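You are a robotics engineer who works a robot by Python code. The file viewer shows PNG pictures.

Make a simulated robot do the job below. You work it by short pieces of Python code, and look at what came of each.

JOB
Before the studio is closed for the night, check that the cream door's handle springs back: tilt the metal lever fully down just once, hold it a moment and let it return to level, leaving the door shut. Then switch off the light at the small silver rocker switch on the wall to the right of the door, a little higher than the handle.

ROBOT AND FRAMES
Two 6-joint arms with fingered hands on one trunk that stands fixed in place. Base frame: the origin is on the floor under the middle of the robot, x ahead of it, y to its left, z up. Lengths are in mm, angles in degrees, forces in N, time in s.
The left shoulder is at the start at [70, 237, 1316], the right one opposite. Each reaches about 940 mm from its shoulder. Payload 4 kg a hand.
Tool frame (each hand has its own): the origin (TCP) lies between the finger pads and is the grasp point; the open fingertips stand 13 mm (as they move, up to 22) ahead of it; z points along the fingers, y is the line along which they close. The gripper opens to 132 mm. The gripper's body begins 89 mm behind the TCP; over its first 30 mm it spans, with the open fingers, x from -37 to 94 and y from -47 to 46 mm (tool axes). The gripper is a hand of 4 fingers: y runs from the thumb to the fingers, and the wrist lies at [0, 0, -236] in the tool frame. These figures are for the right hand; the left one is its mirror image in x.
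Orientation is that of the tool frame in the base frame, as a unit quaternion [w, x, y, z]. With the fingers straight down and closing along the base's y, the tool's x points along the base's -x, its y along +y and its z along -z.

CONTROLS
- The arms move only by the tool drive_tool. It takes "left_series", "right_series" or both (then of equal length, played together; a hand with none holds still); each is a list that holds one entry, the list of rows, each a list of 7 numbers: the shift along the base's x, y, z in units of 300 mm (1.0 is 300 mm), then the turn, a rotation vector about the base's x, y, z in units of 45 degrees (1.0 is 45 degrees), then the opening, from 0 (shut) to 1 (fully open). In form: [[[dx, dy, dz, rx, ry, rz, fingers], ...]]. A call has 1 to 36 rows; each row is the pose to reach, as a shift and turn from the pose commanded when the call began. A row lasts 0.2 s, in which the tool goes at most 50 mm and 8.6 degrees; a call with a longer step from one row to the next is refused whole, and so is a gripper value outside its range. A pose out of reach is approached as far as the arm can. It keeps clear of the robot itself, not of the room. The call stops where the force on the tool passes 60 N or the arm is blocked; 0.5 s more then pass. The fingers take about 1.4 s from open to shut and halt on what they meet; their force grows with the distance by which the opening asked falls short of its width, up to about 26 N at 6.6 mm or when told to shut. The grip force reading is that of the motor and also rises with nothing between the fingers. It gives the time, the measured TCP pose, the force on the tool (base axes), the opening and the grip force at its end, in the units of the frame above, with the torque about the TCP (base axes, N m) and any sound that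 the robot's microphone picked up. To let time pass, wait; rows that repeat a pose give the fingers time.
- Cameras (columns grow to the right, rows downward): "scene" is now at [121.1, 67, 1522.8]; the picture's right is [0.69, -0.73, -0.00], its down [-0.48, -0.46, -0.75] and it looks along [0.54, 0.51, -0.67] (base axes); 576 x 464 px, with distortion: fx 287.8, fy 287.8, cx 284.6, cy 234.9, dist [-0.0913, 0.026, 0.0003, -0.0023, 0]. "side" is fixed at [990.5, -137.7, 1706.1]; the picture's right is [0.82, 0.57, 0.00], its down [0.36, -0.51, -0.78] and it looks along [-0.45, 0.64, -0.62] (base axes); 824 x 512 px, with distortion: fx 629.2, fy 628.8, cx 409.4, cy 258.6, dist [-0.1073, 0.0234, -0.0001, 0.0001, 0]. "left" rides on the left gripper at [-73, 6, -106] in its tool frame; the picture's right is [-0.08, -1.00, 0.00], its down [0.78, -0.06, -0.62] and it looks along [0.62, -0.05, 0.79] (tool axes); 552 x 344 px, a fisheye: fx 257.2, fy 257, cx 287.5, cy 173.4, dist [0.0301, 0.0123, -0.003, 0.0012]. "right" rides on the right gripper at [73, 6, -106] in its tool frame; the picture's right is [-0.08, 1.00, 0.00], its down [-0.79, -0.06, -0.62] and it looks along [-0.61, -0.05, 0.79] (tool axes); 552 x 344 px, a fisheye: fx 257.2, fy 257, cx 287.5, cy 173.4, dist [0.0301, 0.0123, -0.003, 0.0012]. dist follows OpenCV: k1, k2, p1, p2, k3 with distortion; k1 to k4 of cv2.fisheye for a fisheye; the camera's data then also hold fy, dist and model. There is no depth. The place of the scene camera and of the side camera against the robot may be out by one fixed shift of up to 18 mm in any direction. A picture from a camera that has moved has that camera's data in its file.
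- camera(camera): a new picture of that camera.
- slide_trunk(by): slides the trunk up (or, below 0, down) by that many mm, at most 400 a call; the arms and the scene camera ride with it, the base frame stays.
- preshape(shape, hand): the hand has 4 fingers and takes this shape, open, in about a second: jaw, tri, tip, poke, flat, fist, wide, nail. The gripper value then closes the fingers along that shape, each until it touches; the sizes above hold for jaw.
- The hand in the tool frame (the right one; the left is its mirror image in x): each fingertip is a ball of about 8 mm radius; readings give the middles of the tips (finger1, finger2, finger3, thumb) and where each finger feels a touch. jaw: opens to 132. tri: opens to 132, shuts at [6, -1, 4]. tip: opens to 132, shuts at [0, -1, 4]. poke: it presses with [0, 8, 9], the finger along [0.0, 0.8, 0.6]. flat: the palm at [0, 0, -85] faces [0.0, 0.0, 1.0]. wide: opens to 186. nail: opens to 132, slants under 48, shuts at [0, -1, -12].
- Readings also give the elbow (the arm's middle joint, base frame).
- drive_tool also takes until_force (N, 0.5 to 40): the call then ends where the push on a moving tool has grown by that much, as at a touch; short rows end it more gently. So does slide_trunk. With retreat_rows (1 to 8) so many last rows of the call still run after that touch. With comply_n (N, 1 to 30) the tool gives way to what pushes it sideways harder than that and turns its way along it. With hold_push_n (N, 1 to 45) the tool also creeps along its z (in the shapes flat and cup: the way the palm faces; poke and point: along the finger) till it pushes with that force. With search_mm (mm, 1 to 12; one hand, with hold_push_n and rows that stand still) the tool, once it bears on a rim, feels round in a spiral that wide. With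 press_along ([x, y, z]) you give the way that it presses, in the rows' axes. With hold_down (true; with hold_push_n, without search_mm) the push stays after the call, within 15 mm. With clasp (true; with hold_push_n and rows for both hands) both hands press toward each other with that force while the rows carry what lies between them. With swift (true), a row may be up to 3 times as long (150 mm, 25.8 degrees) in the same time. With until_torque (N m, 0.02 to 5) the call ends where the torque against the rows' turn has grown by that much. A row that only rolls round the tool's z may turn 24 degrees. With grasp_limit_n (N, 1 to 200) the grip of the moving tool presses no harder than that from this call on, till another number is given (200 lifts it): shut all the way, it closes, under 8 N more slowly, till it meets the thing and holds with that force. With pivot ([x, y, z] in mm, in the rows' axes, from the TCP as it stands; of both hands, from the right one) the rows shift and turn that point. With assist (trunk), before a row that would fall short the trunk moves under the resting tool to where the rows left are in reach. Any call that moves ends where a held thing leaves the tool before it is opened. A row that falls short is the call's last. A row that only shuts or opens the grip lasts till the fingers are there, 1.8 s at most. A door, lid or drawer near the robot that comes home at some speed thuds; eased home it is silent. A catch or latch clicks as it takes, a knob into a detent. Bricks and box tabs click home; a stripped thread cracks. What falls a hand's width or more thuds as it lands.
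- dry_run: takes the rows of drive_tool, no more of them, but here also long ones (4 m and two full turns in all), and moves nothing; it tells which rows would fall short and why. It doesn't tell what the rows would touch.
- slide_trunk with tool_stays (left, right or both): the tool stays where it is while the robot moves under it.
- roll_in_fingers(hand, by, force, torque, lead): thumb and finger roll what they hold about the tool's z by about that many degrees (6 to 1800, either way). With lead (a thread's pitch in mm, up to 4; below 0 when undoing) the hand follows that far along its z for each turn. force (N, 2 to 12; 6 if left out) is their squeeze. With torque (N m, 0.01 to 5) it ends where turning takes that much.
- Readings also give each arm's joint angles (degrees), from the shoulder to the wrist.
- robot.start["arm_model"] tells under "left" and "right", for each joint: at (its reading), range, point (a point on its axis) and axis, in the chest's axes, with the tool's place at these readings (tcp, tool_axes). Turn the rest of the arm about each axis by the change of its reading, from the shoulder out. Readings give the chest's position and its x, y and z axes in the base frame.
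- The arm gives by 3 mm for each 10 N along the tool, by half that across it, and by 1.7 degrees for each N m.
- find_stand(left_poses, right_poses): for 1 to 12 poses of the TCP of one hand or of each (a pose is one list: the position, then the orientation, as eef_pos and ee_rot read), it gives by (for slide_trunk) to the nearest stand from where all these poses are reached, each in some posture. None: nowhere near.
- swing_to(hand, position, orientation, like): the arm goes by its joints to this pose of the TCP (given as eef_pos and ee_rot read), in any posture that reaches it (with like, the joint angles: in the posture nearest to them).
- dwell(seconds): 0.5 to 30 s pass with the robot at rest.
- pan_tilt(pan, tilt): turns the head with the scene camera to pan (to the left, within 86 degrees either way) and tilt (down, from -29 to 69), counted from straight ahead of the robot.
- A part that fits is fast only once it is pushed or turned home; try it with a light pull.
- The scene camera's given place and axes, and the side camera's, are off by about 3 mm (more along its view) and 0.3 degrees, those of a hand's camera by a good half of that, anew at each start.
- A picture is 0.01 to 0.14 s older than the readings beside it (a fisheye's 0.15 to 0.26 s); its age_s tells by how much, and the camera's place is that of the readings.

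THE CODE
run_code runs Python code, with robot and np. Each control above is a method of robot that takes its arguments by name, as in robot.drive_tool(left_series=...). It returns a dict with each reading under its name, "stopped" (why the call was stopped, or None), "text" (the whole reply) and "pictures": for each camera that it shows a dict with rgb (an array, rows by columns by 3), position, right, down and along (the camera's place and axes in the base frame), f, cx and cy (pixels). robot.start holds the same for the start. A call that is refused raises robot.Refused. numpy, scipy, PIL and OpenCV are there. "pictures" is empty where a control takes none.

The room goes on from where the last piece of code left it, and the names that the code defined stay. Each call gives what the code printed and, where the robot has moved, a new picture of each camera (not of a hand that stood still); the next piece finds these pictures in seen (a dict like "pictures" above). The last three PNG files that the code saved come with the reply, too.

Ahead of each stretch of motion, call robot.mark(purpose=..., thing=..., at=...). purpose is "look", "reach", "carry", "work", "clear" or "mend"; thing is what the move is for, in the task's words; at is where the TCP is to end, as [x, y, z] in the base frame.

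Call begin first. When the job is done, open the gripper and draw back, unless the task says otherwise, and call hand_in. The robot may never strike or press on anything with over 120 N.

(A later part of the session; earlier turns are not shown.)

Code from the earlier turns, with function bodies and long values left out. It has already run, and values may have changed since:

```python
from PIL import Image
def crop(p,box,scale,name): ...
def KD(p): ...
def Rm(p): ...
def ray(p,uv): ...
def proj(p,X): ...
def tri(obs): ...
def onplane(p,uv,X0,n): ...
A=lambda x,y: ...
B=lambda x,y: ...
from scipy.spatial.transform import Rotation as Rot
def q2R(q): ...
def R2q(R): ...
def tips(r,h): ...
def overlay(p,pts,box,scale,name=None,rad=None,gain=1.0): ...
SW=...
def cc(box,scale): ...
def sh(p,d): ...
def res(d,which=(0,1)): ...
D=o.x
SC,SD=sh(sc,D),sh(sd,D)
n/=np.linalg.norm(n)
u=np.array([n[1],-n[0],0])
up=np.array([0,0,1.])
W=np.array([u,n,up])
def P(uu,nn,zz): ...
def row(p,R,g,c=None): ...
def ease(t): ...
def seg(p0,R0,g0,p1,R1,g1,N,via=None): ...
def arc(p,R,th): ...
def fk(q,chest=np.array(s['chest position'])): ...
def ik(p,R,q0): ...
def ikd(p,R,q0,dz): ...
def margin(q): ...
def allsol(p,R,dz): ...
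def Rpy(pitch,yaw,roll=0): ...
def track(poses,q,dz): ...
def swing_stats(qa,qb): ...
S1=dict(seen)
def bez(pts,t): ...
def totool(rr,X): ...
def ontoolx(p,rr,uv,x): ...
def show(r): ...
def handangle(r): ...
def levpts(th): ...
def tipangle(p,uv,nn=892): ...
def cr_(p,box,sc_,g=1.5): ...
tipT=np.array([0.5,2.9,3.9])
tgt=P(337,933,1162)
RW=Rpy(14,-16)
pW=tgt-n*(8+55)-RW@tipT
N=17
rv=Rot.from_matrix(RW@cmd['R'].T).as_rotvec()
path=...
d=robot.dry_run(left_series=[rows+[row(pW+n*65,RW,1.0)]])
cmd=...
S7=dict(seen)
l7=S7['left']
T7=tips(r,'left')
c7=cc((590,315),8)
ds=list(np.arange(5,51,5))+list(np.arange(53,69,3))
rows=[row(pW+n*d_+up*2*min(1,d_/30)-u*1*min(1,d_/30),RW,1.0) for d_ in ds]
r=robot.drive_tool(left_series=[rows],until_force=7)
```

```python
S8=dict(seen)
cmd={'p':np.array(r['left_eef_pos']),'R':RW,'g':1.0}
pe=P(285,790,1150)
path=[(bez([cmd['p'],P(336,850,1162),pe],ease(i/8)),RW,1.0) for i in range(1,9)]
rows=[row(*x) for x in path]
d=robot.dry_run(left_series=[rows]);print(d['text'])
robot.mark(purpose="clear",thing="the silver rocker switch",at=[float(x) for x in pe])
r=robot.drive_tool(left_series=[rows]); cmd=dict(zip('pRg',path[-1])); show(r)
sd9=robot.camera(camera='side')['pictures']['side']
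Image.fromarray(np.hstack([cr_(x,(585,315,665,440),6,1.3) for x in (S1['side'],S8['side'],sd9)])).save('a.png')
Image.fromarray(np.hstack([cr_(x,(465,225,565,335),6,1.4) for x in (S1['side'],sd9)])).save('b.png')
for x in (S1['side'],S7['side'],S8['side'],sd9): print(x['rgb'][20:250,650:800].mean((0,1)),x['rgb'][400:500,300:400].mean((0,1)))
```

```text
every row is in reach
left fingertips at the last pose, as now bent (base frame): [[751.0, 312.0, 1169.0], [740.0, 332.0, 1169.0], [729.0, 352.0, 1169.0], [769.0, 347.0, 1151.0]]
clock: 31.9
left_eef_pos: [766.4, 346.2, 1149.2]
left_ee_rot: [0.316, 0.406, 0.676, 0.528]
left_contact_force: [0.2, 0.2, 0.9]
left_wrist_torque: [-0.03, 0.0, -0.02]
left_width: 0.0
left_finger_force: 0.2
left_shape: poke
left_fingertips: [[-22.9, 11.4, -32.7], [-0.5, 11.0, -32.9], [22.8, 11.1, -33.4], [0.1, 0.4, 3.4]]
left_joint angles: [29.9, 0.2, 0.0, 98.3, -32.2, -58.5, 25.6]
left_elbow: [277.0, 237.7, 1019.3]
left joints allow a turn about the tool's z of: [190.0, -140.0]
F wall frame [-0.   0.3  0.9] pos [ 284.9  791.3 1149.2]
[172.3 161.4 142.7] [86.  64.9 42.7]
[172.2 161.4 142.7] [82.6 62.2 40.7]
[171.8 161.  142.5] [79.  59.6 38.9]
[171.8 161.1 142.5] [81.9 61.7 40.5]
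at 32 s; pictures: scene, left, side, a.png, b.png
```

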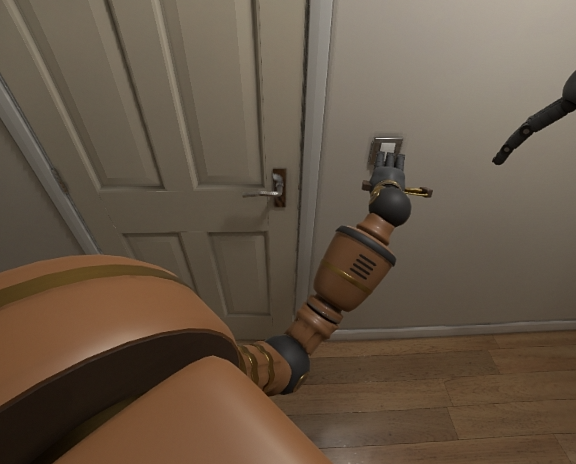

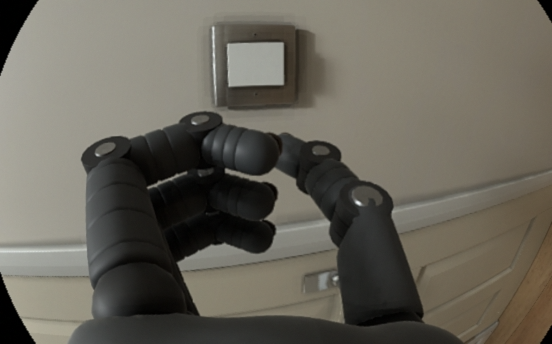

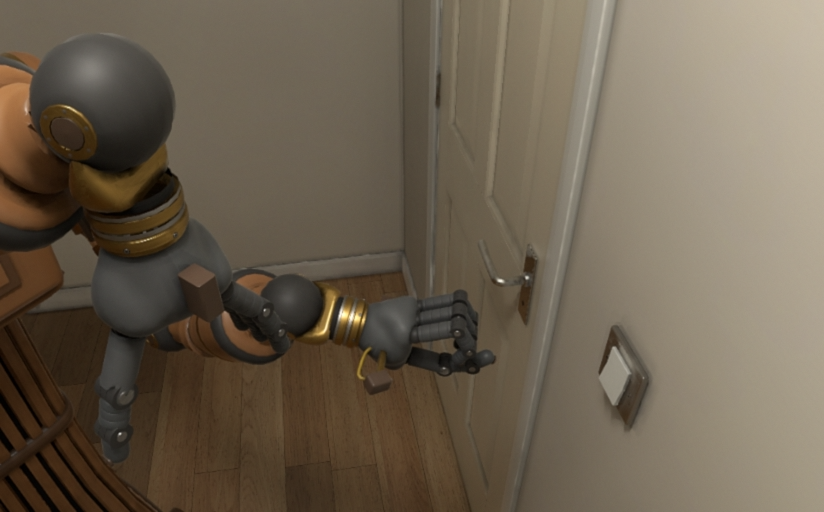

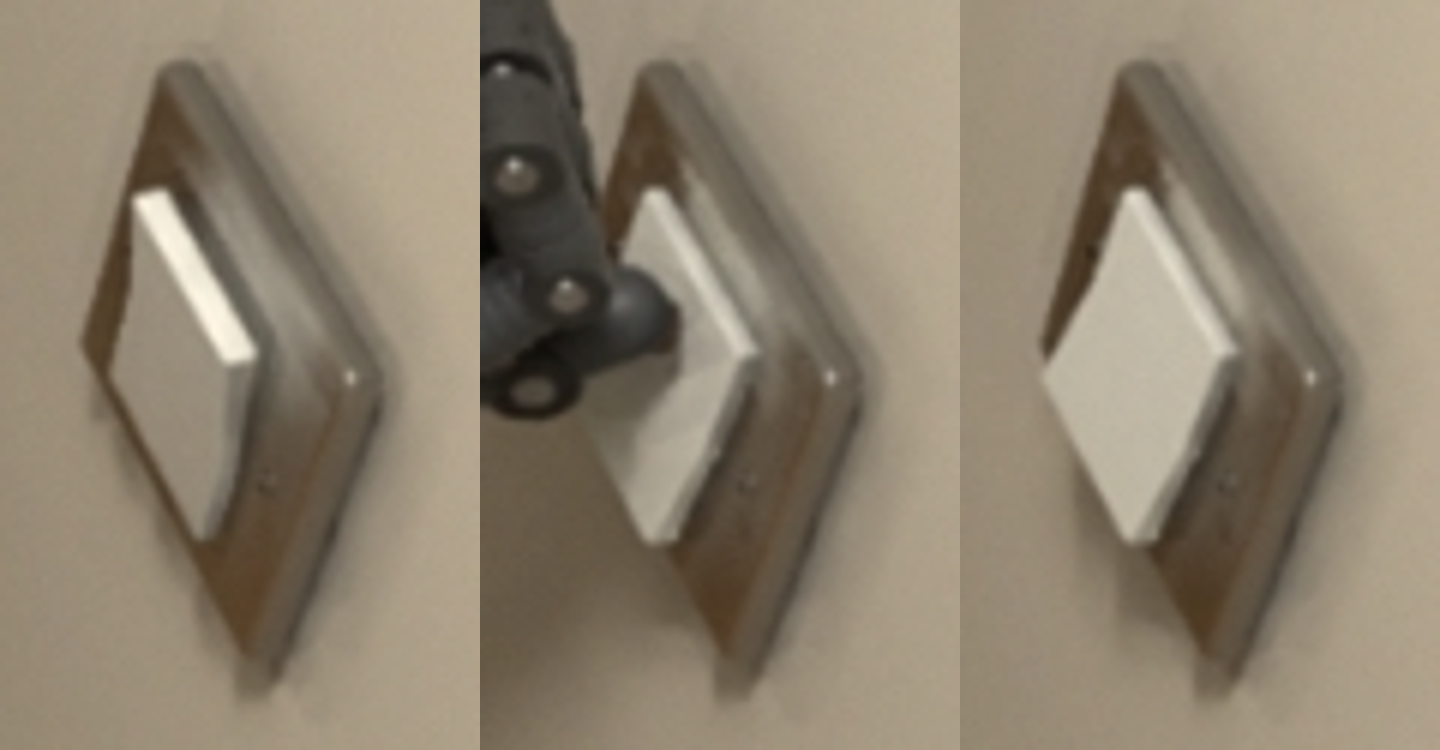

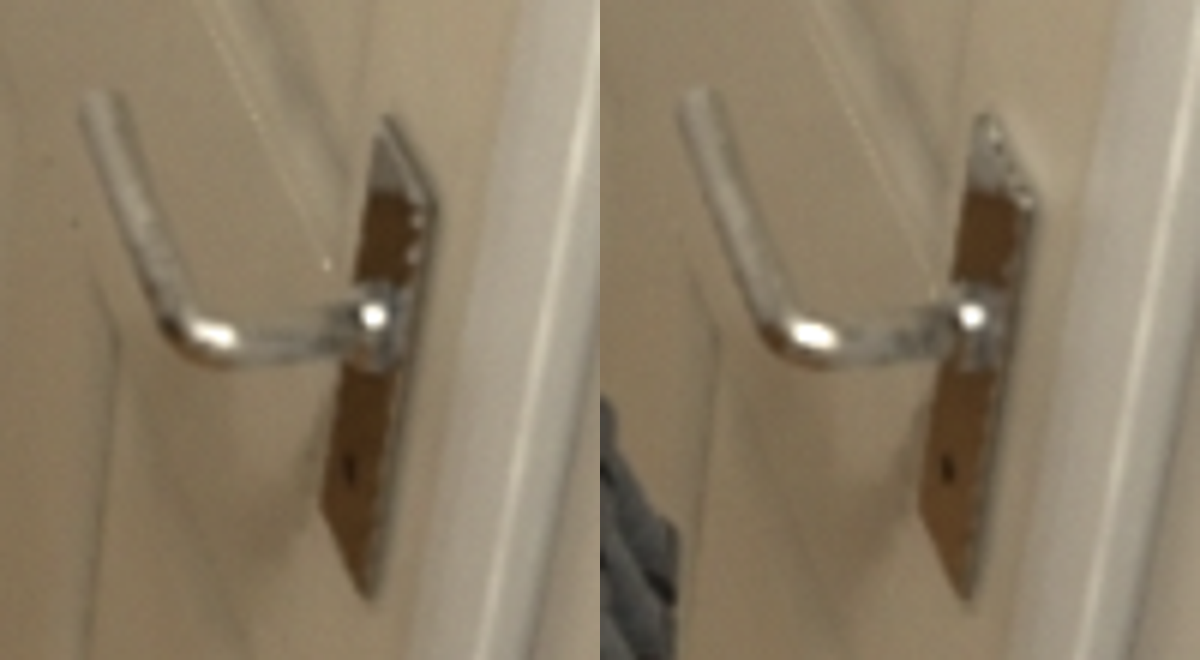

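```python
robot.mark(purpose="clear",thing="the silver rocker switch",at=r['left_eef_pos'])
r=robot.preshape(shape='jaw',hand='left'); show(r); print(tips(r,'left')@W.T)
```

```text
clock: 32.8
left_eef_pos: [766.7, 346.4, 1150.9]
left_ee_rot: [0.315, 0.406, 0.676, 0.528]
left_contact_force: [0.7, 0.4, 0.0]
left_wrist_torque: [0.01, 0.03, 0.0]
left_width: 130.4
left_finger_force: 0.0
left_shape: jaw
left_fingertips: [[-22.7, 69.8, 6.2], [0.2, 69.3, 6.0], [22.3, 70.9, 5.7], [0.2, -71.9, 6.0]]
left_joint angles: [30.0, 0.2, 0.0, 98.2, -32.3, -58.6, 25.7]
left_elbow: [275.5, 237.6, 1022.2]
F wall frame [0.2 0.8 0. ] pos [ 284.9  791.6 1150.9]
[[ 313.3  807.5 1217. ]
 [ 291.2  813.5 1216.6]
 [ 269.9  819.6 1218.3]
 [ 281.3  780.5 1079.7]]
at 33 s; pictures: scene, left, side
```

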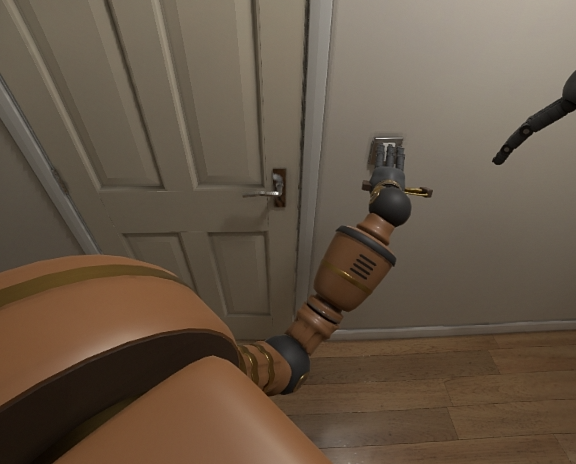

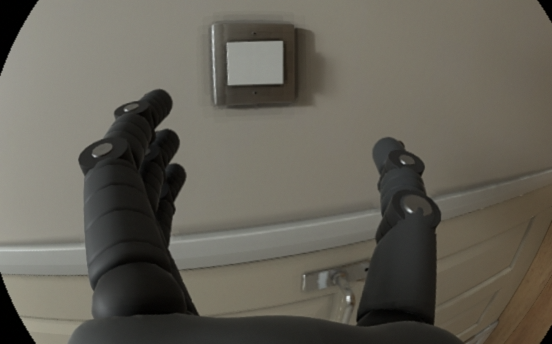

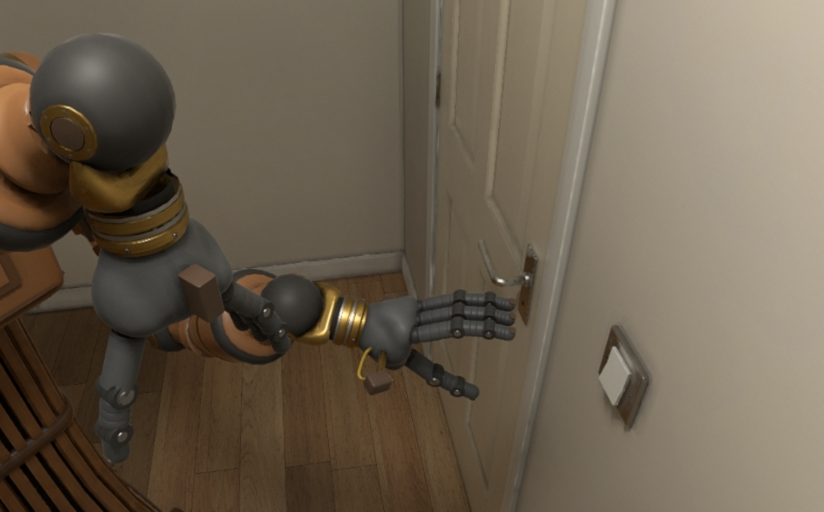

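Request:
hand_in()

```text
Handed in.
```

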